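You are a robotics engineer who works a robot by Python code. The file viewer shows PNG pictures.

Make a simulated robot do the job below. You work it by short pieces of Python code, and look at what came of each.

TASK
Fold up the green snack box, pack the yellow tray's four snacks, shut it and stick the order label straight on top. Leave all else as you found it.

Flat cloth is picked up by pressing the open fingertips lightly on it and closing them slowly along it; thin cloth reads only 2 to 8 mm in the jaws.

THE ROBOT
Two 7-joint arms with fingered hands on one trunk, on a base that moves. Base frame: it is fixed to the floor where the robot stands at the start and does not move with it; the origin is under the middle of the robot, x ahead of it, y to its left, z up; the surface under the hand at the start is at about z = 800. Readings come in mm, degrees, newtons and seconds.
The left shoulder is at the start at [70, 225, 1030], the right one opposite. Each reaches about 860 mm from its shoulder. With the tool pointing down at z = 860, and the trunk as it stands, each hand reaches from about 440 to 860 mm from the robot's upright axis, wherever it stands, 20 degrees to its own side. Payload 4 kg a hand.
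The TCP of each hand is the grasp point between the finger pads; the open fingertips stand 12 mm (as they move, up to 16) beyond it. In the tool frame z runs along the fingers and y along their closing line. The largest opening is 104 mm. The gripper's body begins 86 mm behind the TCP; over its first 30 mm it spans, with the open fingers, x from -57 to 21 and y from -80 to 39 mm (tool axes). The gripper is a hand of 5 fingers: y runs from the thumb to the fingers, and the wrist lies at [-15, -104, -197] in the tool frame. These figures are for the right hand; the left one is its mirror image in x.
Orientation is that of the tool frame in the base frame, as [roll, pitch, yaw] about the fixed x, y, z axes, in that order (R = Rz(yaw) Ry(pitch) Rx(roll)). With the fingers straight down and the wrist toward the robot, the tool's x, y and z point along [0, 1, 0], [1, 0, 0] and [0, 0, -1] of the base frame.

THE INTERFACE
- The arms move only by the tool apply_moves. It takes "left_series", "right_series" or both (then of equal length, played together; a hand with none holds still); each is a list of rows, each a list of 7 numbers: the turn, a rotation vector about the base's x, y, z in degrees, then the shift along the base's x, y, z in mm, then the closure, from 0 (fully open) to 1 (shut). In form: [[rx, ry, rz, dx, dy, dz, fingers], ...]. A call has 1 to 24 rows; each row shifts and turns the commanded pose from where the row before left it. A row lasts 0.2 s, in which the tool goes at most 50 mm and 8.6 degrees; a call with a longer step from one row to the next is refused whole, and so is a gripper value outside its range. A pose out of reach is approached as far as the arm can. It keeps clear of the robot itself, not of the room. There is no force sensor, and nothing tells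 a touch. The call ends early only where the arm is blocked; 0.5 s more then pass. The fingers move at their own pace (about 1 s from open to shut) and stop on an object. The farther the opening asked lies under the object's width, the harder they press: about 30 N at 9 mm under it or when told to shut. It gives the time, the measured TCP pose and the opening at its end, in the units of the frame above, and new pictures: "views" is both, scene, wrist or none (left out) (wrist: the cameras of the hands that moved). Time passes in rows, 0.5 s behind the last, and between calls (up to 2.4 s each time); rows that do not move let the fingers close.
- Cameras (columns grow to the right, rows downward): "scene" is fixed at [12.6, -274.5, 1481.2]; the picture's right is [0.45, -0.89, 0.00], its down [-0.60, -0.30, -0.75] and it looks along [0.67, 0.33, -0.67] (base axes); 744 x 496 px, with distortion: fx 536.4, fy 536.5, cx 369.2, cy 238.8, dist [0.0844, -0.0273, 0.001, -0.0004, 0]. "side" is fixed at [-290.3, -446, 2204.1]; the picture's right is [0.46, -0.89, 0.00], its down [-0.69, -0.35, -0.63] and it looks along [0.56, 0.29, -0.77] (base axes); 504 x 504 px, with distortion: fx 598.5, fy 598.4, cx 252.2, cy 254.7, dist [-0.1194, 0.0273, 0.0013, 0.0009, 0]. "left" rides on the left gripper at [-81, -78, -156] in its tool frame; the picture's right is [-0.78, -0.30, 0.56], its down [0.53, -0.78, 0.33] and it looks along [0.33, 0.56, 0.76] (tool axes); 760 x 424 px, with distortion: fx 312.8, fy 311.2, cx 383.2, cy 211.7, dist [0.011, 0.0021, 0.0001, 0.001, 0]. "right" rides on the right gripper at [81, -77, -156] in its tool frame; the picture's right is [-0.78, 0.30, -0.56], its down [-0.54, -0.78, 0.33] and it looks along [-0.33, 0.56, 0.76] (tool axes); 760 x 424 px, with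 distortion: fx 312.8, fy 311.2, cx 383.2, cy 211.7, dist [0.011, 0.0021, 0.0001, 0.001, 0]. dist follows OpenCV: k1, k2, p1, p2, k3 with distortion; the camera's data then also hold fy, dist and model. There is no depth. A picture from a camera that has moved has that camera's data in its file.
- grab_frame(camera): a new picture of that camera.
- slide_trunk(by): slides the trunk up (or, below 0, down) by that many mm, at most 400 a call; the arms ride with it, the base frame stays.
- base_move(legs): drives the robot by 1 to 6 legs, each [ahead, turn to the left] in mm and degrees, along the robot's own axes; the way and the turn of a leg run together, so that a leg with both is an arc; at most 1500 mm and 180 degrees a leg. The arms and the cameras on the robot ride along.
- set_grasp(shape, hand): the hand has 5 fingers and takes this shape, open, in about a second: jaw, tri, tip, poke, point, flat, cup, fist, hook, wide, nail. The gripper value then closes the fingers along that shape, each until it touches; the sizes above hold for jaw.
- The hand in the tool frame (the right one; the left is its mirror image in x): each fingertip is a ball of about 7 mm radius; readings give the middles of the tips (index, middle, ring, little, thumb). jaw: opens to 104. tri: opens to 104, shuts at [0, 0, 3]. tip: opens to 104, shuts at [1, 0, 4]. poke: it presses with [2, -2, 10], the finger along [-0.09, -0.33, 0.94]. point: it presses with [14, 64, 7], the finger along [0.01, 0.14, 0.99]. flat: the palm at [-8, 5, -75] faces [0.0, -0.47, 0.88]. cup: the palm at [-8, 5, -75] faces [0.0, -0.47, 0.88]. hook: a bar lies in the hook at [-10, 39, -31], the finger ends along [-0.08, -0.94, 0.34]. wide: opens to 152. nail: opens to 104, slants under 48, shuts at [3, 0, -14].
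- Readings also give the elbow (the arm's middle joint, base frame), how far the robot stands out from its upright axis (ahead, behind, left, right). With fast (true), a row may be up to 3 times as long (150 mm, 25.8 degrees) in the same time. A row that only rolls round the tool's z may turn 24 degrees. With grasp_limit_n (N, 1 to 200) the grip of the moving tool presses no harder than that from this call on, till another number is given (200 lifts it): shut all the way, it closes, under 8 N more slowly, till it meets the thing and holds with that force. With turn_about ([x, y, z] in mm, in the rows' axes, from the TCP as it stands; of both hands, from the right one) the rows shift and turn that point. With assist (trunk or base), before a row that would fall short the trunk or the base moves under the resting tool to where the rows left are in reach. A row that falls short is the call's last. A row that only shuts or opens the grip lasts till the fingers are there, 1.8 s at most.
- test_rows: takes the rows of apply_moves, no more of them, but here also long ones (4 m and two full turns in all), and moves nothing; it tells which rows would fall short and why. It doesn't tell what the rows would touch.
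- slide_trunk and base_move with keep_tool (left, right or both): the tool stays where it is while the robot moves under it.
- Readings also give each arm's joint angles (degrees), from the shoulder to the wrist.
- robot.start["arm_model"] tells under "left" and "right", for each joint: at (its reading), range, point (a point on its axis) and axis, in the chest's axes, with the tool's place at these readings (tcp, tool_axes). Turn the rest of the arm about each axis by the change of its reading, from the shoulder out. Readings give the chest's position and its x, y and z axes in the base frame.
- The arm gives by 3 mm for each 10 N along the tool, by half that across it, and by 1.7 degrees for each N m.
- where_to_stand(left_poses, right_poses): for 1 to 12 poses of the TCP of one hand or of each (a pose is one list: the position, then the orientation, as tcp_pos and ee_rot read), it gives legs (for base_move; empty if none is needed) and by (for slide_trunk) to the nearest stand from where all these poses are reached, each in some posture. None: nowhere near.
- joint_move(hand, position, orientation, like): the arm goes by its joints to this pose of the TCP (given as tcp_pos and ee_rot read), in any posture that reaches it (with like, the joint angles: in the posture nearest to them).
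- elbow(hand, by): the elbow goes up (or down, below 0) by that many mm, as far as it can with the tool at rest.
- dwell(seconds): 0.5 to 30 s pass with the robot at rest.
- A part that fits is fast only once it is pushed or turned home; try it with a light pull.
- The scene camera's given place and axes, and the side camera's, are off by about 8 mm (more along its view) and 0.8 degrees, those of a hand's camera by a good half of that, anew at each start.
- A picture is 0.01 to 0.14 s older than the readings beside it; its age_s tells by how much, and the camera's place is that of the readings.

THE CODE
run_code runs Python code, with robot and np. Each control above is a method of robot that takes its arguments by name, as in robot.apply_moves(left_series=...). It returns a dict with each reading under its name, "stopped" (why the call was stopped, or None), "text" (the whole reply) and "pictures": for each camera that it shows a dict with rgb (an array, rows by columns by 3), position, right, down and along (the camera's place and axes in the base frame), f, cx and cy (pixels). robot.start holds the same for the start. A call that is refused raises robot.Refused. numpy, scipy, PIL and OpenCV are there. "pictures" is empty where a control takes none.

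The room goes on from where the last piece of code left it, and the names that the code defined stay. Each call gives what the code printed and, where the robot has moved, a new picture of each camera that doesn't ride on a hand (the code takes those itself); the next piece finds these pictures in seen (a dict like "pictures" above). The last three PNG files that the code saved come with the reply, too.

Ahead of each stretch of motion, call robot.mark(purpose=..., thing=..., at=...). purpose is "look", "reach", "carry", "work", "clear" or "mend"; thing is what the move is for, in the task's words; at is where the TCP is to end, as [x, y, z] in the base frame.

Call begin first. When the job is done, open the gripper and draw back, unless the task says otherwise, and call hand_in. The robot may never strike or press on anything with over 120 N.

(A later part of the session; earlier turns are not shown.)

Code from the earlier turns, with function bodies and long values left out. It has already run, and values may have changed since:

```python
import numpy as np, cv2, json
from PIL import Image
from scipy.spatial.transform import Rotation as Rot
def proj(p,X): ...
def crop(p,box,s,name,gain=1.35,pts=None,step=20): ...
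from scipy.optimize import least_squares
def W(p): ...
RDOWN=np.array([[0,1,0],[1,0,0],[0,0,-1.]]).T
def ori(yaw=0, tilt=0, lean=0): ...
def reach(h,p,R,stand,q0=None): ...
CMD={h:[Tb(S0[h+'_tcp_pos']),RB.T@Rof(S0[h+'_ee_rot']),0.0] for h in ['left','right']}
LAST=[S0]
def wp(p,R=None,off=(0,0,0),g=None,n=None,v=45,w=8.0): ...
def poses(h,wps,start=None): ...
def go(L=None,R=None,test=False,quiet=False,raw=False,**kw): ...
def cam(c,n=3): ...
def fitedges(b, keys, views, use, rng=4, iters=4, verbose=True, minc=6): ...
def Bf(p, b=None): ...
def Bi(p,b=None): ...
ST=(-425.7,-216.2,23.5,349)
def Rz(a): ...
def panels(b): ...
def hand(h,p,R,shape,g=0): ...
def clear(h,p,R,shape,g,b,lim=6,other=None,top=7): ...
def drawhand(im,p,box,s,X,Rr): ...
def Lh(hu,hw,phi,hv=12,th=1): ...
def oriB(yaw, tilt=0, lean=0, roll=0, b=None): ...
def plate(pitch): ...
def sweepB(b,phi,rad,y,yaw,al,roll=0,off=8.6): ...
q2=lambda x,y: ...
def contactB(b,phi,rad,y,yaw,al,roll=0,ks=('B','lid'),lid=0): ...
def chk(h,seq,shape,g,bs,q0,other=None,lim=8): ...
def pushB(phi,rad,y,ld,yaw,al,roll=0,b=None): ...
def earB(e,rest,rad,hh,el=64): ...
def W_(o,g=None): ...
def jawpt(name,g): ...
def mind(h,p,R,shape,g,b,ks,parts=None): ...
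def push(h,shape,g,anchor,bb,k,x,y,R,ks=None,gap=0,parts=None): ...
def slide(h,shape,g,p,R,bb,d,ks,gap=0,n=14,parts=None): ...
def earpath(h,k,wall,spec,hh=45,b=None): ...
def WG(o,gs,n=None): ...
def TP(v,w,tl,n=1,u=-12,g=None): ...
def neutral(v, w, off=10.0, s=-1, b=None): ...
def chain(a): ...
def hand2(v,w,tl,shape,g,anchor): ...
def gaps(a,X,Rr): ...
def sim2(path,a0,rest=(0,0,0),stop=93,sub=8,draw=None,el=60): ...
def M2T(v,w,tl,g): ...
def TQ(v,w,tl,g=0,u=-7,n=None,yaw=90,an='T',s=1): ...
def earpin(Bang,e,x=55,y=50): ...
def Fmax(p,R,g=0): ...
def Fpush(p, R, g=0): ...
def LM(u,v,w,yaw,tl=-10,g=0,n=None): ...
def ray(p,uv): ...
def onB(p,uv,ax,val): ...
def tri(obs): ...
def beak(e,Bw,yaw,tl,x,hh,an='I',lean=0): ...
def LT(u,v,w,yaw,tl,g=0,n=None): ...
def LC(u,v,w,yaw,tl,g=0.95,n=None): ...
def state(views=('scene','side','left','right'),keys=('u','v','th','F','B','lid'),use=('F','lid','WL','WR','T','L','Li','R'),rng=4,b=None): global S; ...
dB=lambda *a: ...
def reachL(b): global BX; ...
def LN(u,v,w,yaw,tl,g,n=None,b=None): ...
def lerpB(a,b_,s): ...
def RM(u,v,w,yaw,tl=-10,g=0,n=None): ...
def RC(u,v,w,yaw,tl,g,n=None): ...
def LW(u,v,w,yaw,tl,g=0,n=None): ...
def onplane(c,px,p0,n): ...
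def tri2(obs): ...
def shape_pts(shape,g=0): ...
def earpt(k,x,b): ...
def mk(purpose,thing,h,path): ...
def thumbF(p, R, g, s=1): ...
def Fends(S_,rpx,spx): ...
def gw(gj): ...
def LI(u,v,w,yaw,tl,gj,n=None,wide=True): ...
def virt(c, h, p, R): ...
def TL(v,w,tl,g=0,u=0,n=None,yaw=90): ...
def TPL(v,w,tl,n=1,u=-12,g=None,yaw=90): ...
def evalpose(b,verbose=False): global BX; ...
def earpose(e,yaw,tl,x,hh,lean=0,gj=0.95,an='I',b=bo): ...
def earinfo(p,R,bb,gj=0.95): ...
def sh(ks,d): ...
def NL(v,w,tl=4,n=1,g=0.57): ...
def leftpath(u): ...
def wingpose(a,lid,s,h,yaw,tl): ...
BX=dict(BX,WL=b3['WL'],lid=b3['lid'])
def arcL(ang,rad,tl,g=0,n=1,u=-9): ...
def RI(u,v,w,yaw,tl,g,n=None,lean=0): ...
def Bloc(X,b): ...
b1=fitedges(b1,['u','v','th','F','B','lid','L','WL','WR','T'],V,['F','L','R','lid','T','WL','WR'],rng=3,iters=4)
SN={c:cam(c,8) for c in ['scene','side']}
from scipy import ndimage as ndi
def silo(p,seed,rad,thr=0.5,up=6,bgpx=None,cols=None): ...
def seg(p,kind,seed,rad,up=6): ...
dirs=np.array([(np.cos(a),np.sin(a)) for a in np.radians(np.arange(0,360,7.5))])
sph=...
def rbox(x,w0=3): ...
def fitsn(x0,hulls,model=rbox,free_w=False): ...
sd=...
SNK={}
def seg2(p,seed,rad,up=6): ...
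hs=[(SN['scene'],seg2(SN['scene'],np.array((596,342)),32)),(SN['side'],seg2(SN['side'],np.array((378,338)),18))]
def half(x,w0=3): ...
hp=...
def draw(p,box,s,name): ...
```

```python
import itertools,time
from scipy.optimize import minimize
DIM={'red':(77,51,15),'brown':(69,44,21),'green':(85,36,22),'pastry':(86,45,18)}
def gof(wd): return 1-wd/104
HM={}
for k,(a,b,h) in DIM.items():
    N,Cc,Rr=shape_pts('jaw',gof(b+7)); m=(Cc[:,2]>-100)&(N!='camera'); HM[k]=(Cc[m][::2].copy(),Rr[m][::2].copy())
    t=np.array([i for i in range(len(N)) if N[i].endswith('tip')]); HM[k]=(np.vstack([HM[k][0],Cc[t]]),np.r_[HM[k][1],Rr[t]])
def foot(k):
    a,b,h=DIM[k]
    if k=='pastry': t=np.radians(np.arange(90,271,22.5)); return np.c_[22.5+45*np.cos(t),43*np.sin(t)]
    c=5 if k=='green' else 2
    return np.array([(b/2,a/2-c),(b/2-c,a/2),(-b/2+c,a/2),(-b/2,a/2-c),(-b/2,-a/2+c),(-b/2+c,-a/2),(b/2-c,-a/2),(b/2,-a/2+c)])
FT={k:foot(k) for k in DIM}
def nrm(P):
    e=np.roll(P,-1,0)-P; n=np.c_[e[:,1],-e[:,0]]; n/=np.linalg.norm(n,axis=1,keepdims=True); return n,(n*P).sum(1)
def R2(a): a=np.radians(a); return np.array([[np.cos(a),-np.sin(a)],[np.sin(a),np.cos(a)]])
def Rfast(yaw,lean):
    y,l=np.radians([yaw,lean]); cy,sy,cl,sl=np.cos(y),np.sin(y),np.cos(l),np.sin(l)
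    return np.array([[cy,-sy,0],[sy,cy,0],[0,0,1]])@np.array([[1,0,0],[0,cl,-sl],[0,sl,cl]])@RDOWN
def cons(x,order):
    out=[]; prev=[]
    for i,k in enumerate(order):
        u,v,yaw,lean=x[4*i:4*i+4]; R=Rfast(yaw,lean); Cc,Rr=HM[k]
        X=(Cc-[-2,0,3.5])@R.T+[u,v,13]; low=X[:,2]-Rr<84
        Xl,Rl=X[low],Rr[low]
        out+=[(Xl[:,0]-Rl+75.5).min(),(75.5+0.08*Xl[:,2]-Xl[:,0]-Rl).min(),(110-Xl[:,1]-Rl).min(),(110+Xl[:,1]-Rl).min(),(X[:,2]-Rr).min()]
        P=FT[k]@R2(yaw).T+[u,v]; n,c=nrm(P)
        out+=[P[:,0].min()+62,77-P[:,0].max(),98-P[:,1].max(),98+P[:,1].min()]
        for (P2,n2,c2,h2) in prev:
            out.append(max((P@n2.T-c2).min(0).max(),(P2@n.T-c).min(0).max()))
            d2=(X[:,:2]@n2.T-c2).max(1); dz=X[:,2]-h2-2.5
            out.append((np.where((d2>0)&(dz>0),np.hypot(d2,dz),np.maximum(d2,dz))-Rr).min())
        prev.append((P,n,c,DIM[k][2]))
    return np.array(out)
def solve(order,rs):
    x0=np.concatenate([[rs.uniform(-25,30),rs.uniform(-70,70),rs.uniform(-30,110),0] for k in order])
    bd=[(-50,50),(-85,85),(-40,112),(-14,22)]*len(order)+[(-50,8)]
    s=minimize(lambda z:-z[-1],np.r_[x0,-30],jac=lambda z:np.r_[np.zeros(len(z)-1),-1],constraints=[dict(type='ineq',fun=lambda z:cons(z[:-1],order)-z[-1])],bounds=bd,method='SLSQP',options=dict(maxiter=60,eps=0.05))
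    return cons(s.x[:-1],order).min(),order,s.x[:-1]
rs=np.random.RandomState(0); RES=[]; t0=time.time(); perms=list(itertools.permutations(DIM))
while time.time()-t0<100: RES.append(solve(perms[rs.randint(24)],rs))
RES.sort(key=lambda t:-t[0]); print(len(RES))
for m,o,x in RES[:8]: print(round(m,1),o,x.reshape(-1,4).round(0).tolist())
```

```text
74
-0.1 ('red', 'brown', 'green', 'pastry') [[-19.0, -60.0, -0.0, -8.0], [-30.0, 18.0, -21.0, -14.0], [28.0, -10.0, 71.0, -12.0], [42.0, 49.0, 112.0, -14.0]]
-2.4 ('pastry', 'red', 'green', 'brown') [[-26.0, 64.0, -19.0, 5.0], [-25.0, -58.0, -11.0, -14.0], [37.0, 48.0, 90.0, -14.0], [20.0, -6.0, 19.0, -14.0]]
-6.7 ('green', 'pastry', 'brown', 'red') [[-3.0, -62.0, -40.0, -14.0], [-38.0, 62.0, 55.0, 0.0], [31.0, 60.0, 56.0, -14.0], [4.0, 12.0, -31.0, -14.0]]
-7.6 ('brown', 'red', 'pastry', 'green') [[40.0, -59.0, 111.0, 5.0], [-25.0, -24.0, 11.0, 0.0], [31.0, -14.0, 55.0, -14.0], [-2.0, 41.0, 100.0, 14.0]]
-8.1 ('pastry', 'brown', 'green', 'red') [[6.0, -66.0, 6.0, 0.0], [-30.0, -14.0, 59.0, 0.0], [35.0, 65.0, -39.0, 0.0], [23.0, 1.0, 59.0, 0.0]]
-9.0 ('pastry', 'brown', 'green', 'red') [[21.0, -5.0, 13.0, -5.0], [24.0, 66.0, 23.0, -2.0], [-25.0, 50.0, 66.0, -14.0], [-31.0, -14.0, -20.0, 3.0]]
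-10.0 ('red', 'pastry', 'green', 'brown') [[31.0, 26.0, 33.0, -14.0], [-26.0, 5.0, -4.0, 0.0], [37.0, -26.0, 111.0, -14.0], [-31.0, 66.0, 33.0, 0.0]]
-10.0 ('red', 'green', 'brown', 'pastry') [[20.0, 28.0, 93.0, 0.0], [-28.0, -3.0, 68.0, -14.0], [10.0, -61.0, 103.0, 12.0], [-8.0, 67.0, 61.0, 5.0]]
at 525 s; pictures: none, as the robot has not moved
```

```python
def solve3(order,rs,yb):
    x0=np.concatenate([[rs.uniform(-20,25),rs.uniform(-60,60),rs.uniform(*yb[k]),0] for k in order])
    bd=sum([[(-50,50),(-85,85),yb[k],(-10,10)] for k in order],[])+[(-50,9)]
    s=minimize(lambda z:-z[-1],np.r_[x0,-30],jac=lambda z:np.r_[np.zeros(len(z)-1),-1],constraints=[dict(type='ineq',fun=lambda z:cons(z[:-1],order)-z[-1])],bounds=bd,method='SLSQP',options=dict(maxiter=50,eps=0.05))
    return cons(s.x[:-1],order).min(),order,s.x[:-1]
yb={k:(-25,100) for k in DIM}
for trio in (('red','green','pastry'),('brown','green','pastry')):
    RES=[]; t0=time.time(); pp=list(itertools.permutations(trio))
    while time.time()-t0<45: RES.append(solve3(pp[rs.randint(6)],rs,yb))
    RES.sort(key=lambda t:-t[0]); print(len(RES))
    for m,o,x in RES[:10]: print(round(m,1),o,x.reshape(-1,4).round(0).tolist())
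```

```text
89
5.5 ('green', 'pastry', 'red') [[-23.0, 48.0, -25.0, -1.0], [-16.0, -57.0, 65.0, -2.0], [30.0, -0.0, 98.0, -2.0]]
5.5 ('red', 'green', 'pastry') [[-11.0, -51.0, 59.0, -2.0], [26.0, 7.0, 99.0, -1.0], [-20.0, 51.0, 59.0, -2.0]]
4.3 ('pastry', 'green', 'red') [[-9.0, -65.0, 55.0, -9.0], [-27.0, 49.0, -23.0, -10.0], [23.0, 2.0, 77.0, -10.0]]
3.9 ('green', 'red', 'pastry') [[23.0, -2.0, 71.0, -10.0], [-22.0, -50.0, -19.0, -10.0], [-25.0, 54.0, 62.0, 9.0]]
3.7 ('red', 'green', 'pastry') [[-14.0, -56.0, 66.0, -7.0], [23.0, 6.0, -25.0, 5.0], [-26.0, 55.0, 62.0, 10.0]]
3.2 ('pastry', 'green', 'red') [[5.0, -68.0, 51.0, -10.0], [-15.0, -1.0, 66.0, -9.0], [18.0, 50.0, -24.0, -0.0]]
2.9 ('red', 'green', 'pastry') [[-19.0, 8.0, 29.0, 10.0], [26.0, -59.0, 75.0, -10.0], [30.0, 42.0, 86.0, -10.0]]
2.6 ('red', 'pastry', 'green') [[12.0, -52.0, 18.0, -10.0], [-30.0, 10.0, 50.0, 2.0], [19.0, 56.0, 46.0, -9.0]]
2.5 ('pastry', 'green', 'red') [[36.0, -52.0, 100.0, -4.0], [19.0, 56.0, 46.0, -9.0], [-19.0, -7.0, 94.0, -10.0]]
2.3 ('red', 'green', 'pastry') [[-20.0, -51.0, 28.0, 8.0], [-16.0, 43.0, 100.0, 9.0], [33.0, -19.0, 92.0, -8.0]]
78
5.5 ('green', 'brown', 'pastry') [[-18.0, -41.0, 39.0, -1.0], [31.0, -0.0, 100.0, -2.0], [3.0, 51.0, 58.0, -2.0]]
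4.7 ('pastry', 'brown', 'green') [[-27.0, 7.0, 57.0, 0.0], [20.0, 54.0, -25.0, 4.0], [19.0, -49.0, -25.0, -8.0]]
4.5 ('brown', 'pastry', 'green') [[-23.0, 40.0, 90.0, 1.0], [-27.0, -65.0, 43.0, 5.0], [21.0, -17.0, 69.0, -8.0]]
4.2 ('brown', 'green', 'pastry') [[-18.0, -61.0, 67.0, -10.0], [18.0, 53.0, 59.0, -8.0], [-21.0, -1.0, 22.0, 7.0]]
3.5 ('green', 'pastry', 'brown') [[-22.0, 21.0, 26.0, 7.0], [28.0, 41.0, 85.0, -10.0], [10.0, -60.0, 1.0, -10.0]]
0.9 ('brown', 'green', 'pastry') [[20.0, 9.0, 32.0, -10.0], [-17.0, -54.0, 97.0, -10.0], [-28.0, 57.0, 63.0, 10.0]]
0.5 ('brown', 'pastry', 'green') [[-28.0, -10.0, -23.0, -10.0], [-13.0, 49.0, 31.0, -1.0], [23.0, -55.0, 32.0, -10.0]]
-2.9 ('brown', 'pastry', 'green') [[-10.0, 1.0, 76.0, 0.0], [-34.0, -52.0, -25.0, -10.0], [20.0, 58.0, -0.0, -0.0]]
-6.8 ('pastry', 'brown', 'green') [[27.0, -9.0, 51.0, -10.0], [-29.0, -17.0, 63.0, -10.0], [-8.0, 56.0, 62.0, 0.0]]
-8.4 ('pastry', 'brown', 'green') [[28.0, -39.0, 73.0, -0.0], [-17.0, 55.0, -6.0, 0.0], [-31.0, -49.0, 6.0, 10.0]]
at 525 s; pictures: none, as the robot has not moved
```

```python
q0=[60,25,-80,100,40,-70,30]
for v_ in (-55,0,55):
    s=''
    for yaw in (-30,-15,0,15,30,60,90,110,125):
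        q,ep,er,_=reach('right',Bf((0,v_,12)),oriB(yaw,0),ST,q0)
        s+=f' | {yaw}: j5 {q[4]:.0f} j6 {q[5]:.0f} e{ep+er:.0f}'
    print(v_,s)
for k,(p,yaws) in {'red':((292.6,-289.6),(126.2,36.2,-53.8)),'brown':((259.5,-396.5),(23,113)),'green':((378.7,-316.7),(10.5,100.5)),'pastry':((378,-417.5),(2.8,))}.items():
    for yaw in yaws:
        q,ep,er,_=reach('right',np.r_[p,12],ori(yaw,0),ST,q0 if yaw<80 else [69,30,-82,81,100,-57,-49]); print(k,yaw,np.round(q).astype(int),round(ep,1),round(er,1))
```

```text
-55  | -30: j5 16 j6 -107 e0 | -15: j5 20 j6 -97 e0 | 0: j5 24 j6 -86 e0 | 15: j5 31 j6 -75 e0 | 30: j5 40 j6 -64 e0 | 60: j5 69 j6 -52 e0 | 90: j5 96 j6 -60 e0 | 110: j5 105 j6 -72 e0 | 125: j5 107 j6 -82 e0
0  | -30: j5 14 j6 -108 e0 | -15: j5 18 j6 -99 e0 | 0: j5 22 j6 -89 e0 | 15: j5 28 j6 -78 e0 | 30: j5 36 j6 -68 e0 | 60: j5 64 j6 -54 e0 | 90: j5 92 j6 -59 e0 | 110: j5 102 j6 -71 e0 | 125: j5 106 j6 -81 e0
55  | -30: j5 13 j6 -108 e0 | -15: j5 16 j6 -100 e0 | 0: j5 20 j6 -90 e0 | 15: j5 26 j6 -80 e0 | 30: j5 34 j6 -70 e0 | 60: j5 60 j6 -55 e0 | 90: j5 89 j6 -59 e0 | 110: j5 100 j6 -70 e0 | 125: j5 104 j6 -80 e0
red 126.2 [  75   28  -74   16  111  -95 -117] 11.9 0.5
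red 36.2 [ 58  57 -68  82  66 -47  14] 0.0 0.0
red -53.8 [  56   33  -56   72   23 -103  101] 0.0 0.0
brown 23 [ 51  73 -67  94  61 -43  30] 0.0 0.0
brown 113 [  68   52  -73   43  118  -87 -104] 0.1 0.0
green 10.5 [ 62  46 -64  62  52 -52  32] 0.0 0.0
green 100.5 [  77   26  -72    3  114  -86 -106] 53.3 1.9
pastry 2.8 [ 59  56 -63  63  55 -50  33] 0.1 0.0
at 525 s; pictures: none, as the robot has not moved
```

```python
GR={}
for k,(a,b,h) in DIM.items():
    for gt in ('s','l'):
        if gt=='l' and k in('pastry',): continue
        wd=b if gt=='s' else a
        N,Cc,Rr=shape_pts('jaw',gof(wd+7)); keep=[]
        for i in np.argsort(-Cc[:,2]):
            if N[i]=='camera' or Cc[i,2]<-112: continue
            if all(np.linalg.norm(Cc[i]-Cc[j])>0.85*Rr[i] for j in keep): keep.append(i)
        F_=FT[k] if gt=='s' else FT[k]@R2(90).T
        GR[k,gt]=(Cc[keep],Rr[keep],F_)
print({k:len(v[0]) for k,v in GR.items()})
def place(k,gt,x):
    # x: n x 5 (u,v,yaw,lean,off)
    Cc,Rr,F_=GR[k,gt]; y,l=np.radians(x[:,2]),np.radians(x[:,3])
    P0=(Cc-[-2,0,3.5])@RDOWN.T
    Y=P0[None,:,1]*np.cos(l)[:,None]-P0[None,:,2]*np.sin(l)[:,None]+x[:,4:5]; Z=P0[None,:,1]*np.sin(l)[:,None]+P0[None,:,2]*np.cos(l)[:,None]; X=P0[None,:,0]+0*Y
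    Z=Z-(Z-Rr).min(1,keepdims=True)+5
    c,s=np.cos(y)[:,None],np.sin(y)[:,None]
    S=np.stack([X*c-Y*s+x[:,:1],X*s+Y*c+x[:,1:2],Z],-1)
    P=np.stack([F_[None,:,0]*c-F_[None,:,1]*s+x[:,:1],F_[None,:,0]*s+F_[None,:,1]*c+x[:,1:2]],-1)
    dz=np.maximum(S[...,2]-81,0); rr=Rr[None]
    def wd_(d): return (np.where(d>0,np.hypot(d,dz),np.where(dz>0,dz,d))-rr).min(1)
    m=np.stack([wd_(S[...,0]+75.5),(75.5+0.08*S[...,2]-S[...,0]-rr).min(1),wd_(110-S[...,1]),wd_(110+S[...,1]),P[...,0].min(1)+60,77-P[...,0].max(1),96-P[...,1].max(1),96+P[...,1].min(1)],1)
    return S,P,m
def nrmN(P):
    e=np.roll(P,-1,-2)-P; n=np.stack([e[...,1],-e[...,0]],-1); n/=np.linalg.norm(n,axis=-1,keepdims=True); return n,(n*P).sum(-1)
def pairm(P2,h2,S,Rr,P):
    # one earlier footprint P2 against n later placements
    n2,c2=nrmN(P2); n,c=nrmN(P)
    a=np.maximum((P@n2.T-c2).min(1).max(1),(np.einsum('nej,pj->nep',n,P2)-c[...,None]).min(2).max(1))
    d2=(S[...,:2]@n2.T-c2).max(-1); dz=S[...,2]-h2-2.5
    return a,(np.where((d2>0)&(dz>0),np.hypot(d2,dz),np.maximum(d2,dz))-Rr).min(1)
LM_={'red':16,'pastry':18,'brown':25,'green':25}
def cons2(x,order):
    out=[];prev=[]
    for i,(k,gt) in enumerate(order):
        S,P,m=place(k,gt,x[None,5*i:5*i+5]); out+=list(m[0])
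        for P2,h2 in prev: a,b=pairm(P2,h2,S,GR[k,gt][1],P); out+=[a[0],b[0]]
        prev.append((P[0],DIM[k][2]))
    return np.array(out)
rs=np.random.RandomState(1); CAND={}
for (k,gt) in GR:
    n=40000; x=np.c_[rs.uniform(-45,55,n),rs.uniform(-75,75,n),rs.uniform(-25,120,n),rs.uniform(-LM_[k],LM_[k],n),rs.uniform(-8,8,n) if gt=='s' else rs.uniform(-3,3,n)]
    S,P,m=place(k,gt,x); ok=m.min(1)>1.5; x=x[ok]; sc=np.hypot(x[:,0]/0.7,x[:,1]); i=np.argsort(-sc*rs.uniform(0.3,1,len(x)))[:1500]
    low=GR[k,gt][0][:,2]>-32
    CAND[k,gt]=(x[i],S[ok][i][:,low].astype(np.float32),GR[k,gt][1][low],P[ok][i]); print(k,gt,ok.sum())
found=[]; t0=time.time(); tries=0
while time.time()-t0<70:
    o=perms[rs.randint(24)]; order=[(k,'s' if k=='pastry' or rs.rand()<0.7 else 'l') for k in o]
    mg=[np.full(len(CAND[q][0]),99.) for q in order]; xs=[]; worst=99; tries+=1
    for i,q in enumerate(order):
        idx=np.where(mg[i]>1)[0]
        j=rs.choice(idx) if len(idx) and i<3 else mg[i].argmax()
        worst=min(worst,mg[i][j]); xs.append(CAND[q][0][j])
        if worst<-8: break
        for i2 in range(i+1,4):
            x_,S,Rr,P=CAND[order[i2]]; al=mg[i2]>-8
            a,b=pairm(CAND[q][3][j],DIM[q[0]][2],S[al],Rr,P[al]); mg[i2][al]=np.minimum(mg[i2][al],np.minimum(a,b))
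        if any(mg[i2].max()<-8 for i2 in range(i+1,4)): worst=-99; break
    if worst>-8: found.append((worst,order,np.concatenate(xs)))
found.sort(key=lambda t:-t[0]); print(tries,len(found),[round(f[0],1) for f in found[:10]])
```

```text
{('red', 's'): 53, ('red', 'l'): 54, ('brown', 's'): 54, ('brown', 'l'): 54, ('green', 's'): 54, ('green', 'l'): 54, ('pastry', 's'): 54}
red s 8757
red l 7940
brown s 10132
brown l 9357
green s 9119
green l 8006
pastry s 10219
1452 57 [np.float64(0.8), np.float64(-0.7), np.float64(-0.7), np.float64(-2.2), np.float64(-3.5), np.float64(-3.6), np.float64(-4.3), np.float64(-4.8), np.float64(-4.8), np.float64(-4.8)]
at 525 s; pictures: none, as the robot has not moved
```

```python
def refine(order,x0):
    bd=sum([[(-50,55),(-85,85),(-25,118),(-LM_[k],LM_[k]),(-8,8) if gt=='s' else (-3,3)] for k,gt in order],[])+[(-50,9)]
    s=minimize(lambda z:-z[-1],np.r_[x0,cons2(x0,order).min()],jac=lambda z:np.r_[np.zeros(len(z)-1),-1],constraints=[dict(type='ineq',fun=lambda z:cons2(z[:-1],order)-z[-1])],bounds=bd,method='SLSQP',options=dict(maxiter=45,eps=0.05))
    return cons2(s.x[:-1],order).min(),order,s.x[:-1]
RES=[]; t0=time.time()
for f in found:
    if time.time()-t0>100: break
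    RES.append(refine(f[1],f[2]))
RES.sort(key=lambda t:-t[0]); print(len(RES))
for m,o,x in RES[:10]: print(round(m,1),o,x.reshape(-1,5).round(0).tolist())
```

```text
24
6.1 [('red', 's'), ('pastry', 's'), ('brown', 'l'), ('green', 'l')] [[30.0, 41.0, 98.0, -16.0, 8.0], [-11.0, -47.0, 1.0, -3.0, 5.0], [41.0, -46.0, 89.0, -25.0, 3.0], [-36.0, 31.0, 90.0, -3.0, 3.0]]
5.2 [('pastry', 's'), ('brown', 'l'), ('red', 's'), ('green', 'l')] [[-16.0, 42.0, 28.0, -8.0, -5.0], [-33.0, -47.0, 90.0, -8.0, 3.0], [33.0, -49.0, 90.0, -13.0, 8.0], [39.0, 37.0, 116.0, -24.0, -3.0]]
4.4 [('pastry', 's'), ('green', 'l'), ('red', 's'), ('brown', 'l')] [[40.0, 21.0, 118.0, -16.0, 0.0], [-37.0, -24.0, 91.0, 3.0, 3.0], [27.0, -58.0, 75.0, -16.0, 5.0], [-15.0, 57.0, 27.0, 0.0, 3.0]]
4.0 [('red', 'l'), ('brown', 's'), ('pastry', 's'), ('green', 'l')] [[-12.0, -66.0, -0.0, -13.0, 3.0], [2.0, 57.0, -0.0, -9.0, -3.0], [-31.0, -7.0, 34.0, 17.0, -8.0], [48.0, -39.0, 100.0, -21.0, 2.0]]
4.0 [('pastry', 's'), ('red', 'l'), ('green', 'l'), ('brown', 's')] [[17.0, -67.0, 62.0, -17.0, 7.0], [-13.0, 58.0, 14.0, 7.0, 1.0], [-38.0, -43.0, 90.0, 16.0, -1.0], [36.0, -6.0, 98.0, -24.0, -8.0]]
4.0 [('green', 'l'), ('brown', 'l'), ('red', 's'), ('pastry', 's')] [[42.0, -26.0, 113.0, -23.0, 0.0], [-34.0, 33.0, 90.0, -10.0, -1.0], [-21.0, -49.0, -15.0, -6.0, -3.0], [40.0, 46.0, 118.0, -15.0, -6.0]]
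3.5 [('pastry', 's'), ('red', 'l'), ('green', 's'), ('brown', 'l')] [[-32.0, 34.0, 33.0, 18.0, -2.0], [42.0, -46.0, 95.0, -16.0, 3.0], [-26.0, -48.0, -21.0, -20.0, -8.0], [20.0, 48.0, 118.0, -25.0, 3.0]]
3.3 [('pastry', 's'), ('red', 'l'), ('green', 's'), ('brown', 's')] [[-32.0, 26.0, 28.0, 18.0, -8.0], [44.0, -29.0, 97.0, -16.0, 3.0], [29.0, 46.0, 67.0, -25.0, -2.0], [-20.0, -55.0, 84.0, -24.0, -8.0]]
2.9 [('pastry', 's'), ('green', 's'), ('red', 'l'), ('brown', 'l')] [[26.0, -54.0, 70.0, -16.0, 4.0], [-6.0, 51.0, -0.0, -10.0, 4.0], [44.0, 32.0, 97.0, -16.0, 3.0], [-35.0, -50.0, 89.0, -10.0, 3.0]]
2.6 [('brown', 'l'), ('pastry', 's'), ('red', 's'), ('green', 'l')] [[-19.0, 65.0, 13.0, 25.0, -3.0], [12.0, -68.0, 57.0, -18.0, -1.0], [30.0, 7.0, 66.0, -16.0, 6.0], [-39.0, -31.0, 90.0, 10.0, 3.0]]
at 525 s; pictures: none, as the robot has not moved
```

```python
def refine2(order,x0,lb={}):
    bd=sum([[(-50,55),(-85,85),(-20,115),lb.get(k,(-LM_[k],LM_[k])),(-8,8) if gt=='s' else (-3,3)] for k,gt in order],[])+[(-50,9)]
    s=minimize(lambda z:-z[-1],np.r_[x0,cons2(x0,order).min()],jac=lambda z:np.r_[np.zeros(len(z)-1),-1],constraints=[dict(type='ineq',fun=lambda z:cons2(z[:-1],order)-z[-1])],bounds=bd,method='SLSQP',options=dict(maxiter=80,eps=0.05))
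    m=cons2(s.x[:-1],order).min(); print(round(m,1),order,s.x[:-1].reshape(-1,5).round(0).tolist()); return s.x[:-1]
xs={}
xs[1]=refine2([('red','s'),('pastry','s'),('green','l'),('brown','l')],np.array([30,45,98,-16,8,-11,-47,1,-3,5,43,-38,89,-25,3,-36,35,90,-3,3.]),{'green':(-25,-20)})
xs[2]=refine2([('red','s'),('pastry','s'),('brown','l'),('green','s')],np.array([30,41,98,-16,8,-11,-47,1,-3,5,41,-46,89,-25,3,-30,45,-10,-3,3.]))
xs[3]=refine2([('pastry','s'),('brown','l'),('red','s'),('green','l')],np.array([-16,42,28,-8,-5,-33,-47,90,-8,3,33,-49,90,-13,8,39,37,112,-24,-3.]),{'green':(-25,-20)})
xs[4]=refine2([('pastry','s'),('green','s'),('red','l'),('brown','l')],np.array([26,-54,70,-16,4,-6,51,0,-10,4,44,32,97,-16,3,-35,-50,89,-10,3.]))
xs[5]=refine2([('pastry','s'),('green','s'),('brown','l'),('red','l')],np.array([-15,-47,0,-3,4,-15,51,0,-10,4,44,-46,90,-22,3,42,35,90,-16,3.]))
xs[6]=refine2([('green','s'),('pastry','s'),('red','l'),('brown','l')],np.array([-15,-47,0,-3,4,-15,51,0,-10,4,44,-40,90,-16,3,42,42,90,-22,3.]))
xs[7]=refine2([('red','l'),('brown','l'),('green','s'),('pastry','s')],np.array([44,-40,90,-16,3,42,42,90,-22,3.,-25,-47,0,-3,4,-25,51,0,-10,4]))
for k,p,yaw,ls in (('red',(292.6,-289.6),126.2,(-8,-16)),('green',(378.7,-316.7),100.5,(-15,-20,-25)),('brown',(259.5,-396.5),113,(0,-5))):
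    for l in ls:
        q,ep,er,_=reach('right',np.r_[p,12],ori(yaw,0,l),ST,[69,30,-82,81,100,-57,-49]); print(k,yaw,l,np.round(q).astype(int),round(ep,1),round(er,1))
```

```text
3.9 [('red', 's'), ('pastry', 's'), ('green', 'l'), ('brown', 'l')] [[33.0, 42.0, 95.0, -16.0, 8.0], [-22.0, -44.0, -18.0, -4.0, 6.0], [23.0, -48.0, 72.0, -25.0, -3.0], [-33.0, 37.0, 91.0, -4.0, 3.0]]
-12.5 [('red', 's'), ('pastry', 's'), ('brown', 'l'), ('green', 's')] [[30.0, 41.0, 98.0, -16.0, 8.0], [-11.0, -47.0, 1.0, -3.0, 5.0], [41.0, -46.0, 89.0, -25.0, 3.0], [-30.0, 45.0, -10.0, -3.0, 3.0]]
5.3 [('pastry', 's'), ('brown', 'l'), ('red', 's'), ('green', 'l')] [[-17.0, 42.0, 31.0, -8.0, -5.0], [-33.0, -47.0, 90.0, -9.0, 3.0], [33.0, -50.0, 90.0, -13.0, 8.0], [40.0, 40.0, 114.0, -25.0, 3.0]]
2.9 [('pastry', 's'), ('green', 's'), ('red', 'l'), ('brown', 'l')] [[26.0, -54.0, 70.0, -16.0, 4.0], [-6.0, 51.0, -0.0, -10.0, 4.0], [44.0, 32.0, 97.0, -16.0, 3.0], [-35.0, -50.0, 89.0, -10.0, 3.0]]
4.5 [('pastry', 's'), ('green', 's'), ('brown', 'l'), ('red', 'l')] [[-28.0, -34.0, -20.0, -18.0, 8.0], [-17.0, 49.0, -0.0, -11.0, 5.0], [17.0, -52.0, 70.0, -16.0, 3.0], [39.0, 35.0, 104.0, -16.0, -3.0]]
5.8 [('green', 's'), ('pastry', 's'), ('red', 'l'), ('brown', 'l')] [[-26.0, -40.0, -17.0, -16.0, 8.0], [-20.0, 43.0, 11.0, 18.0, -8.0], [23.0, -47.0, 73.0, -16.0, 3.0], [38.0, 41.0, 113.0, -25.0, -3.0]]
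2.3 [('red', 'l'), ('brown', 'l'), ('green', 's'), ('pastry', 's')] [[40.0, -48.0, 91.0, -16.0, 3.0], [42.0, 46.0, 112.0, -25.0, 3.0], [-28.0, -49.0, -20.0, -25.0, -8.0], [-26.0, 44.0, -20.0, -17.0, -7.0]]
red 126.2 -8 [  72   34  -73   27  115  -88 -118] 0.0 0.0
red 126.2 -16 [  68   43  -70   43  116  -80 -117] 0.2 0.0
green 100.5 -15 [  72   33  -67   16  113  -73 -110] 9.6 0.1
green 100.5 -20 [  70   36  -67   23  115  -68 -111] 0.0 0.0
green 100.5 -25 [  66   42  -66   36  115  -60 -109] 0.1 0.0
brown 113 0 [  68   52  -73   43  118  -87 -104] 0.1 0.0
brown 113 -5 [  65   56  -72   51  119  -81 -104] 0.0 0.0
at 525 s; pictures: none, as the robot has not moved
```

```python
ORD=[('pastry','s'),('brown','l'),('red','s'),('green','l')]
def refine3(order,x0,bd):
    s=minimize(lambda z:-z[-1],np.r_[x0,cons2(x0,order).min()],jac=lambda z:np.r_[np.zeros(len(z)-1),-1],constraints=[dict(type='ineq',fun=lambda z:cons2(z[:-1],order)-z[-1])],bounds=bd+[(-50,9)],method='SLSQP',options=dict(maxiter=80,eps=0.05))
    c=cons2(s.x[:-1],order); print(round(c.min(),1),s.x[:-1].reshape(-1,5).round(0).tolist()); return s.x[:-1]
for ya,yg in (((0,8),(88,98)),((0,18),(88,106)),((0,35),(88,115))):
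    bd=[(-50,55),(-85,85),ya,(-12,12),(-6,6), (-50,55),(-85,85),(85,95),(-12,5),(-3,3), (-50,55),(-85,85),(85,95),(-16,-10),(-8,8), (-50,55),(-85,85),yg,(-25,-22),(-3,3)]
    xs[ya[1]]=refine3(ORD,np.array([-13,46,ya[1],-3,3,-33,-47,90,-9,3,33,-50,90,-13,8,42,38,yg[1],-25,3.]),bd)
def oriH(h,al,be,b=None):
    # handshake pose in the box frame: fingers point al degrees inward, be degrees down (turned about the box's v axis)
    s=1 if h=='right' else -1; a=np.radians(al)
    z=np.array([np.cos(a),s*np.sin(a),0]); y=np.array([np.sin(a),-s*np.cos(a),0]); x=np.cross(y,z)
    return Rz((b or BX)['th'])@Rot.from_euler('y',be,degrees=True).as_matrix()@np.c_[x,y,z]
for h,s,q0 in (('left',1,[40,30,-40,90,60,-40,-40]),('right',-1,[40,30,-40,90,60,-40,-40])):
    q=q0
    for (u,v,w,al,be) in ((100,185,178,40,0),(75,170,178,35,0),(45,140,180,25,0),(40,115,178,15,0),(15,115,150,15,20),(-20,115,125,15,40)):
        R=oriH(h,al,be); p=Bf((u,s*v,w))-R@(jawpt('M',0.2)*[-s,1,1])
        q,ep,er,pts=reach(h,p,R,ST,q); print(h,(u,v,w,al,be),np.round(q).astype(int),round(ep,1),round(er,1),'elbow',Bi(pts[3]).round(0),'wrist',Bi(pts[5]).round(0))
```

```text
4.1 [[-13.0, 46.0, 8.0, -3.0, 3.0], [-34.0, -47.0, 90.0, -9.0, 3.0], [33.0, -54.0, 85.0, -16.0, 8.0], [47.0, 35.0, 98.0, -25.0, -1.0]]
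4.6 [[-13.0, 44.0, 18.0, -3.0, 3.0], [-33.0, -47.0, 90.0, -9.0, 3.0], [33.0, -52.0, 87.0, -16.0, 8.0], [45.0, 36.0, 106.0, -25.0, -3.0]]
5.3 [[-17.0, 42.0, 31.0, -2.0, 2.0], [-33.0, -47.0, 90.0, -9.0, 3.0], [33.0, -50.0, 90.0, -13.0, 8.0], [40.0, 40.0, 114.0, -25.0, 3.0]]
left (100, 185, 178, 40, 0) [  5 -23   9 118  18 -36  51] 0.0 0.0 elbow [-420.  102.   47.] wrist [-153.  197.  174.]
left (75, 170, 178, 35, 0) [ -1 -23   0 122  -1 -30  68] 0.0 0.0 elbow [-453.   98.   45.] wrist [-178.  160.  174.]
left (45, 140, 180, 25, 0) [ -7 -23 -16 121 -51 -30 111] 0.0 0.0 elbow [-485.   93.   47.] wrist [-202.   86.  176.]
left (40, 115, 178, 15, 0) [ -4 -23 -25 113 -82 -43 138] 0.1 0.0 elbow [-469.   90.   48.] wrist [-194.   19.  174.]
left (15, 115, 150, 15, 20) [  0 -23 -29 119 -64 -67 114] 0.0 0.0 elbow [-451.   89.   49.] wrist [-206.   19.  226.]
left (-20, 115, 125, 15, 40) [  8 -23 -31 121 -57 -93 101] 0.0 0.0 elbow [-411.   90.   54.] wrist [-202.   19.  272.]
right (100, 185, 178, 40, 0) [  5 -23  12 119  19 -37  50] 0.0 0.0 elbow [-418.  -97.   47.] wrist [-153. -197.  174.]
right (75, 170, 178, 35, 0) [ -1 -23   2 123   0 -31  67] 0.0 0.0 elbow [-452.  -94.   45.] wrist [-178. -160.  174.]
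right (45, 140, 180, 25, 0) [ -7 -23 -13 123 -50 -30 110] 0.0 0.0 elbow [-485.  -90.   47.] wrist [-202.  -86.  176.]
right (40, 115, 178, 15, 0) [ -4 -23 -23 115 -82 -42 137] 0.1 0.0 elbow [-470.  -87.   48.] wrist [-194.  -19.  174.]
right (15, 115, 150, 15, 20) [ -1 -23 -28 121 -65 -66 113] 0.0 0.0 elbow [-452.  -85.   49.] wrist [-206.  -19.  226.]
right (-20, 115, 125, 15, 40) [  7 -23 -29 123 -58 -93 100] 0.0 0.0 elbow [-412.  -84.   53.] wrist [-202.  -19.  272.]
at 525 s; pictures: none, as the robot has not moved
```

```python
def TC(u,v,w,yaw,tl=0,g=None,n=None,lean=0,v_=48): return wp((u,v,w),ori(yaw,tl,lean),g=g,n=n,v=v_,w=8.4)
def BC(u,v,w,yaw,tl=0,g=None,n=None,lean=0,v_=48): return wp(Bf((u,v,w)),oriB(yaw,tl,lean),g=g,n=n,v=v_,w=8.4)
print('R',Bi(CMD['right'][0]).round(0),'L',Bi(CMD['left'][0]).round(0))
pr=[BC(-98,45,122,10,24,.45),BC(-75,-110,130,4,12,.42),BC(5,-310,115,-8,3,.38),TC(362,-412,78,2.8,0,.34)]
pl=[BC(-7,117,40,-90,0,.62,n=1),BC(-7,118,85,-90,0,.62,n=1),BC(-7,128,125,-86,3,.6,n=1),BC(0,200,215,-50,18,.6)]
PR=poses('right',pr); PL=poses('left',pl); q=LAST[0]['right_joint angles']; ql=LAST[0]['left_joint angles']
for i in range(max(len(PR),len(PL))):
    a=PR[min(i,len(PR)-1)]; b=PL[min(i,len(PL)-1)]
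    q,ep,er,_=reach('right',a[0],a[1],ST,q); ql,epl,_,_=reach('left',b[0],b[1],ST,ql)
    print(i,Bi(a[0]).round(0),np.round(q).astype(int),clear('right',a[0],a[1],'jaw',a[2],BX,lim=15,other=hand('left',b[0],b[1],'jaw',b[2]),top=3),'| L',Bi(b[0]).round(0),clear('left',b[0],b[1],'jaw',b[2],BX,lim=12,top=3))
r_=go(L=pl,R=pr,test=True)
```

```text
R [-88.  89.  97.] L [ -5. 118.  30.]
0 [-93.  67. 109.] [  52   13  -83  126  -10 -102   75] indextip/OTHER:15 | L [ -7. 117.  40.] 
1 [-98.  45. 122.] [  52   15  -79  130   -4 -106   73]  | L [ -7. 118.  85.] 
2 [-92.   6. 124.] [  52   21  -75  133    1 -105   72]  | L [ -7. 128. 125.] 
3 [-86. -32. 126.] [  51   28  -70  136    8 -104   71]  | L [ -6. 142. 143.] 
4 [-81. -71. 128.] [  51   34  -65  138   15 -102   70]  | L [ -4. 157. 161.] 
5 [ -75. -110.  130.] [ 50  41 -60 138  22 -99  69]  | L [ -3. 171. 179.] 
6 [ -59. -150.  127.] [ 49  48 -56 136  27 -94  67]  | L [ -1. 186. 197.] 
7 [ -43. -190.  124.] [ 48  54 -53 133  32 -88  65]  | L [  0. 200. 215.] 
8 [ -27. -230.  121.] [ 48  59 -50 129  36 -84  62]  | L [  0. 200. 215.] 
9 [ -11. -270.  118.] [ 47  63 -48 124  40 -79  59]  | L [  0. 200. 215.] 
10 [   5. -310.  115.] [ 47  65 -47 118  44 -76  55]  | L [  0. 200. 215.] 
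11 [  27. -344.  108.] [ 48  66 -47 111  46 -73  51]  | L [  0. 200. 215.] 
12 [  49. -379.  100.] [ 48  65 -47 103  47 -70  47]  | L [  0. 200. 215.] 
13 [  71. -413.   93.] [ 50  63 -47  94  48 -68  43]  | L [  0. 200. 215.] 
14 [  94. -448.   85.] [ 52  61 -47  85  49 -66  38]  | L [  0. 200. 215.] 
15 [ 116. -482.   78.] [ 55  57 -47  74  50 -64  32]  | L [  0. 200. 215.] 
16 rows; every row is in reach
left fingertips at the last pose, as now bent (base frame): [[544.0, 170.0, 1020.0], [557.0, 181.0, 1019.0], [569.0, 192.0, 1023.0], [580.0, 202.0, 1035.0], [525.0, 203.0, 1008.0]]
right fingertips at the last pose, as now bent (base frame): [[679.0, -501.0, 875.0], [674.0, -518.0, 875.0], [668.0, -534.0, 879.0], [665.0, -547.0, 891.0], [611.0, -482.0, 876.0]]
at 525 s; pictures: scene, side
```

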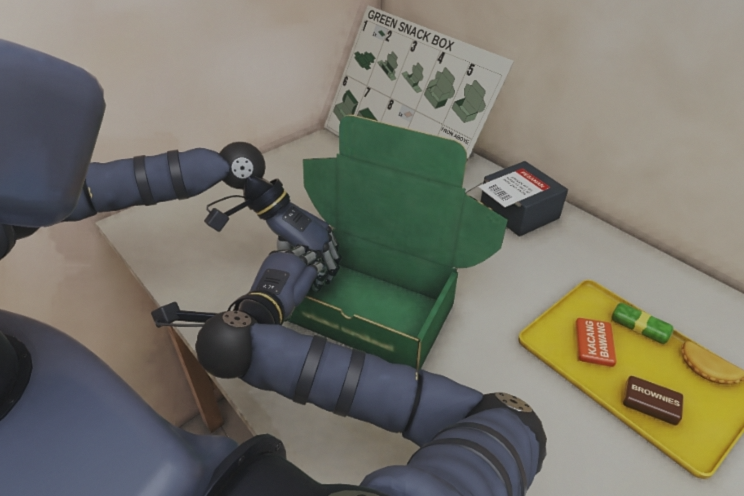

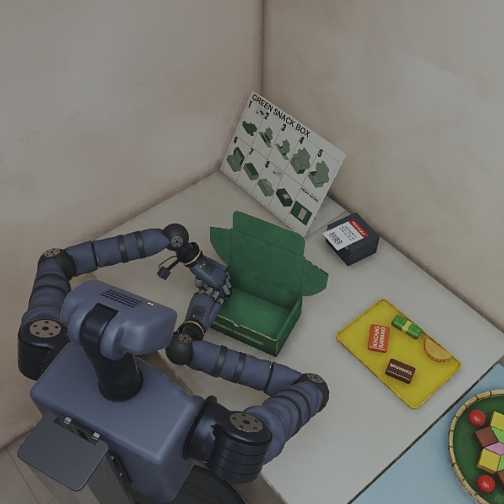

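```python
mk('reach','snack: half-moon pastry','right',pr)
r=go(L=pl,R=pr)
C={c:cam(c) for c in ['scene','side','left','right']}
V=[C['scene'],C['side'],C['left']]
b1=fitedges(BX,['u','v','th'],V,['F','L','R','lid','T','WL','WR'],rng=5,iters=4)
b1=fitedges(b1,['u','v','th','F','B','lid','L','R','WL','WR','T'],V,['F','L','R','lid','T','WL','WR'],rng=3,iters=4)
crop(C['scene'],(260,210,480,390),5,'a.png',gain=1.8)
draw(C['right'],(180,100,580,400),3,'b.png')
crop(C['left'],(0,0,760,424),2,'c.png',gain=1.3,step=40)
```

```text
t528.6 left tcp [ -9.7 172.1 215.6] err [-3.2 -1.3  0.6] rot [-0.2 -0.2 -0.1] w 40.3 q [69, 66, -60, 113, 94, -48, -9] elb [-437.  348.  305.] chest 1150.5
    tips [[12.1, 154.2, 220.1], [19.8, 169.5, 220.4], [-31.7, 185.1, 204.5]] tool [[-5.9, 27.6, 4.4], [11.3, 27.5, 4.0], [1.3, -27.7, 2.5]]
t528.6 right tcp [ 360.  -412.5   76. ] err [-2.  -0.5 -2. ] rot [0.3 0.  0.1] w 67.9 q [55, 58, -48, 74, 51, -63, 32] elb [ -15. -580.  256.] chest 1150.5
    tips [[399.7, -404.2, 72.2], [401.2, -421.2, 71.3], [317.4, -414.9, 73.7]] tool [[6.2, 40.1, 3.8], [-10.8, 40.7, 4.6], [-0.3, -42.7, 2.3]]
{'u': 70.8, 'v': -11.0, 'th': 22.7} n 943 med 0.5
{'u': 70.7, 'v': -11.1, 'th': 22.8, 'F': 89.9, 'B': 84.4, 'lid': 0.6, 'L': 90.1, 'R': 89.8, 'WL': -5.4, 'WR': -0.9, 'T': 1.8} n 895 med 0.44
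at 529 s; pictures: scene, side, a.png, b.png, c.png
```

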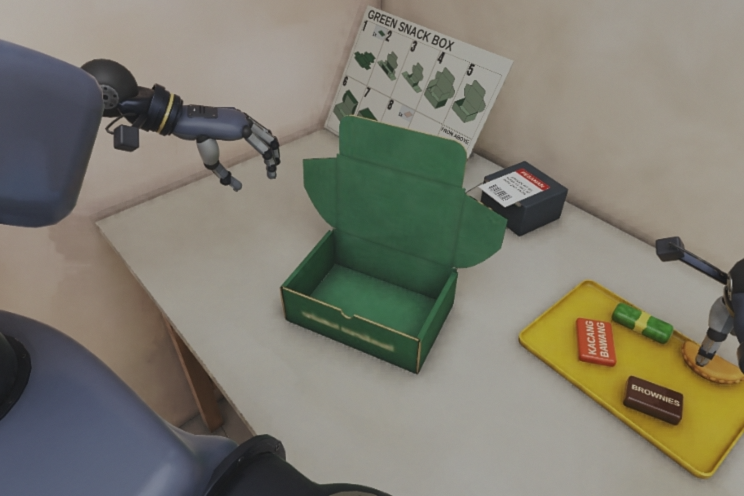

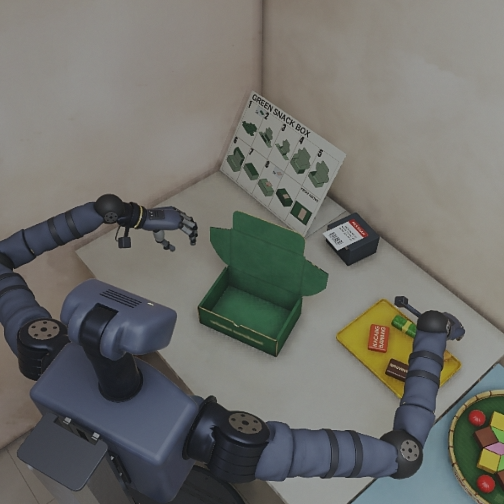

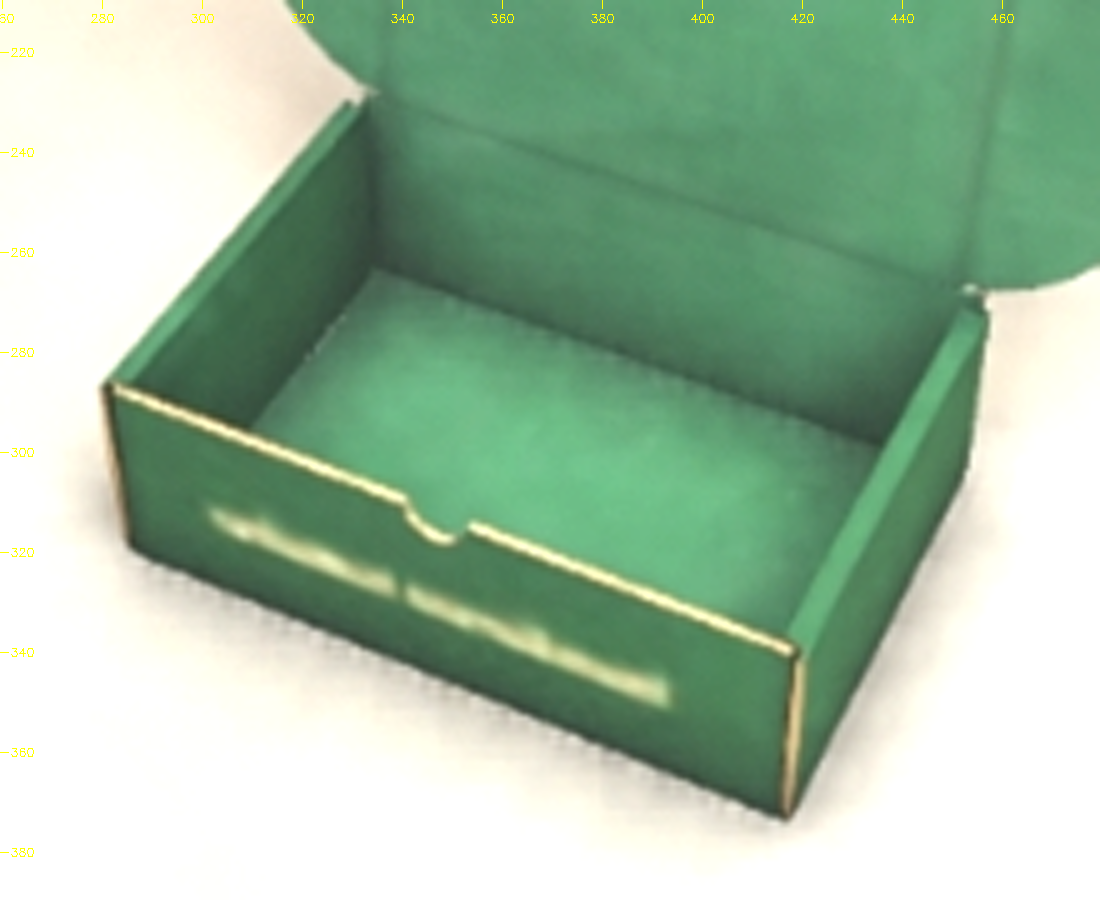

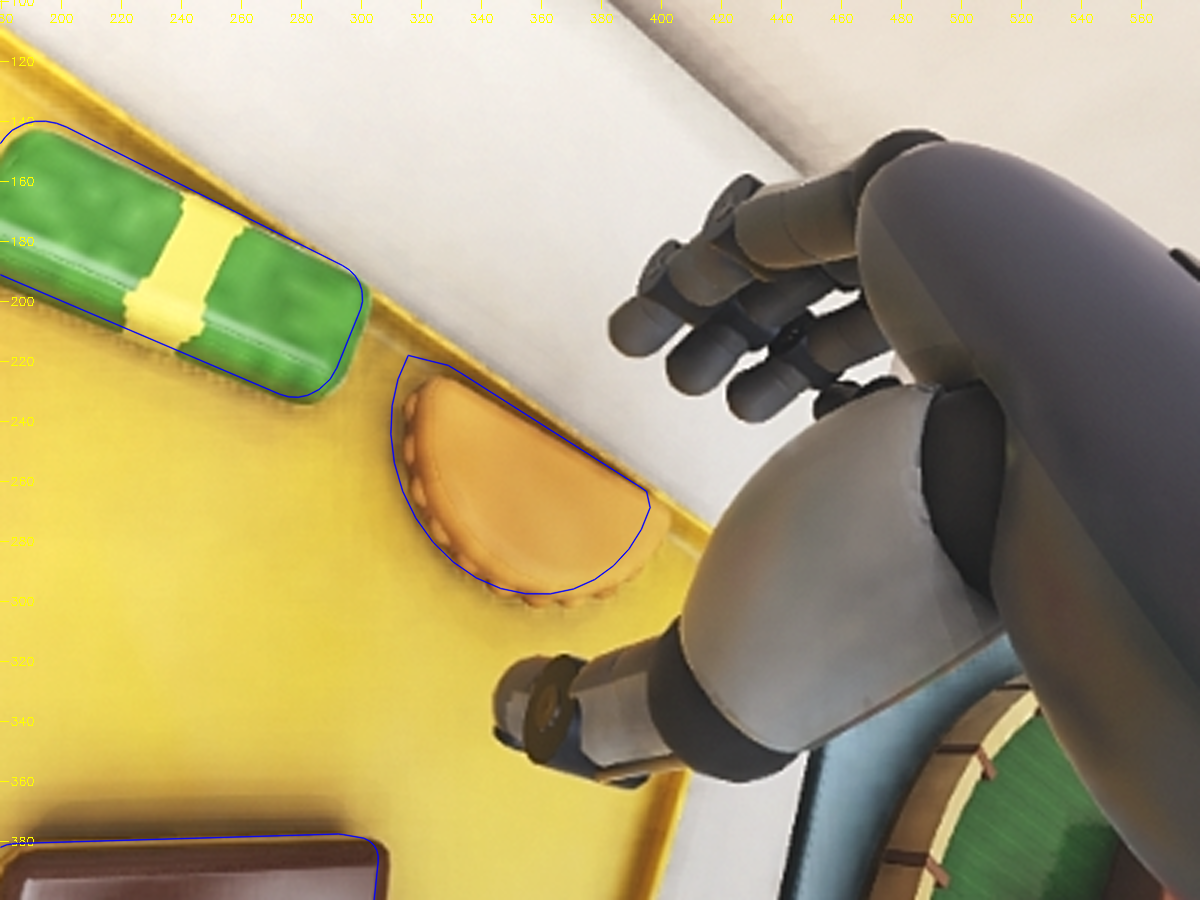

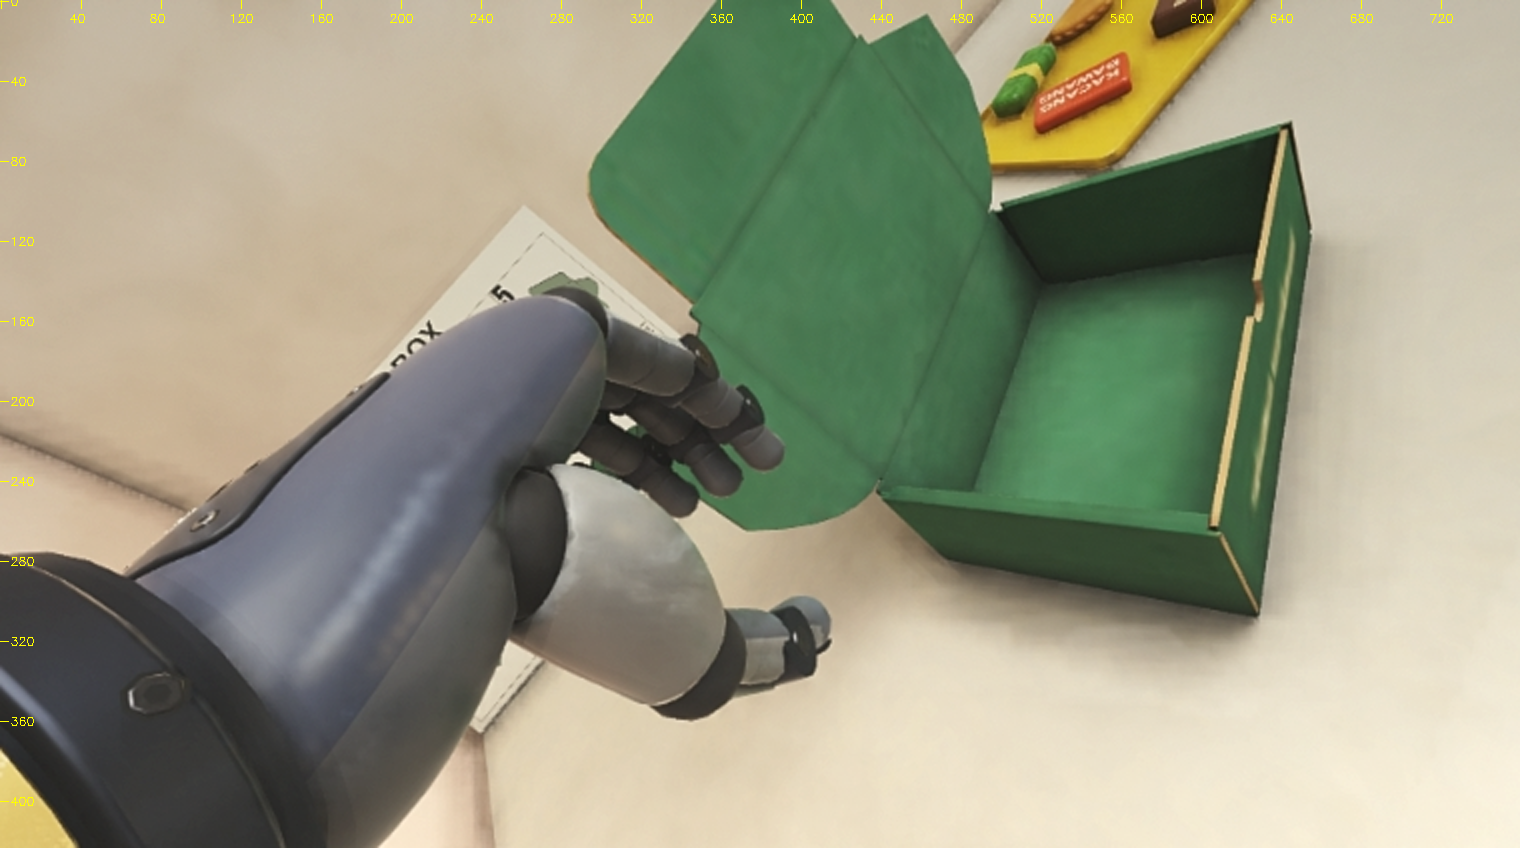

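```python
BX.update({k:b1[k] for k in ['u','v','th','F','B','lid','WL','WR','T']}); BX.update(L=90,R=90)
pp=np.array([(438,377),(460,382),(560,440),(655,497),(668,510),(668,535),(655,560),(632,585),(605,599),(570,606),(535,607),(500,598),(470,580),(440,550),(420,520),(408,490),(403,455),(402,425),(406,400),(420,385)])/3+[180-.33,100-.33]
def half2(x,w0=3):
    u,v,yaw,a,b,h=x; r=6
    t=np.radians(np.arange(90,271,10)); core=np.c_[np.cos(t)*(b-2*r-3)-r,np.sin(t)*(a/2-r-3)]
    c=np.vstack([np.c_[core,np.full(len(t),z)] for z in (r,h-r)])
    P=(c[:,None]+r*sph[None,::3]).reshape(-1,3)
    t2=np.radians(np.arange(100,261,10)); cr=np.c_[np.cos(t2)*(b-r)-r,np.sin(t2)*a/2,np.full(len(t2),h*0.35)]
    return np.vstack([P,cr])@Rz(yaw).T+[u,v,w0]
xx=fitsn((398,-419,2,85,44,18),hp+[(C['right'],pp)],model=half2)
xx=fitsn((398,-419,2,85,44,18),hp+[(C['right'],pp)]*3,model=half2)
c=C['right']
for px in [(330,211.5),(360,233),(400,262.5),(415,273)]:
    print([onplane(c,px,np.array([0,0,w_]),np.array([0,0,1.])).round(0) for w_ in (6,9,12)])
for px in [(310,214.5),(410,283)]: print('floor edge',onplane(c,px,np.array([0,0,3]),np.array([0,0,1.])).round(0))
for k,seed,rad in (('green',(238,188),75),):
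    im=c['rgb'].astype(np.float32); m=((im[...,0]<0.75*im[...,1])&(im[...,2]<0.75*im[...,1])); m[:120]=0; m[250:]=0; m[:,:150]=0; m[:,320:]=0; m=ndi.binary_opening(m,iterations=2)
    hg=cv2.convexHull(np.argwhere(m)[:,::-1].astype(np.int32))[:,0].astype(float)
    hs=[(SN['scene'],seg(SN['scene'],k,np.array(sd[k][0]),44)),(SN['side'],seg(SN['side'],k,np.array(sd[k][1]),24))]
    xg=fitsn(SNK[k],hs+[(c,hg)]*2)
crop(c,(290,190,430,320),8,'a.png',gain=1.1)
crop(C['left'],(480,20,660,180),6,'b.png',gain=2.0)
```

```text
[ 393.5 -419.3    3.7   84.4   40.6   25. ] rms 1.14
[ 394.5 -420.1    3.3   84.4   41.3   23.8] rms 1.1
[array([ 411., -382.,    6.]), array([ 410., -381.,    9.]), array([ 408., -381.,   12.])]
[array([ 411., -414.,    6.]), array([ 409., -413.,    9.]), array([ 408., -412.,   12.])]
[array([ 410., -462.,    6.]), array([ 408., -460.,    9.]), array([ 407., -458.,   12.])]
[array([ 410., -481.,    6.]), array([ 409., -479.,    9.]), array([ 407., -477.,   12.])]
floor edge [ 400. -370.    3.]
floor edge [ 400. -481.    3.]
[ 379.  -318.5  -78.8   83.8   29.6   20.5    6.8] rms 0.68
at 529 s; pictures: a.png, b.png
```

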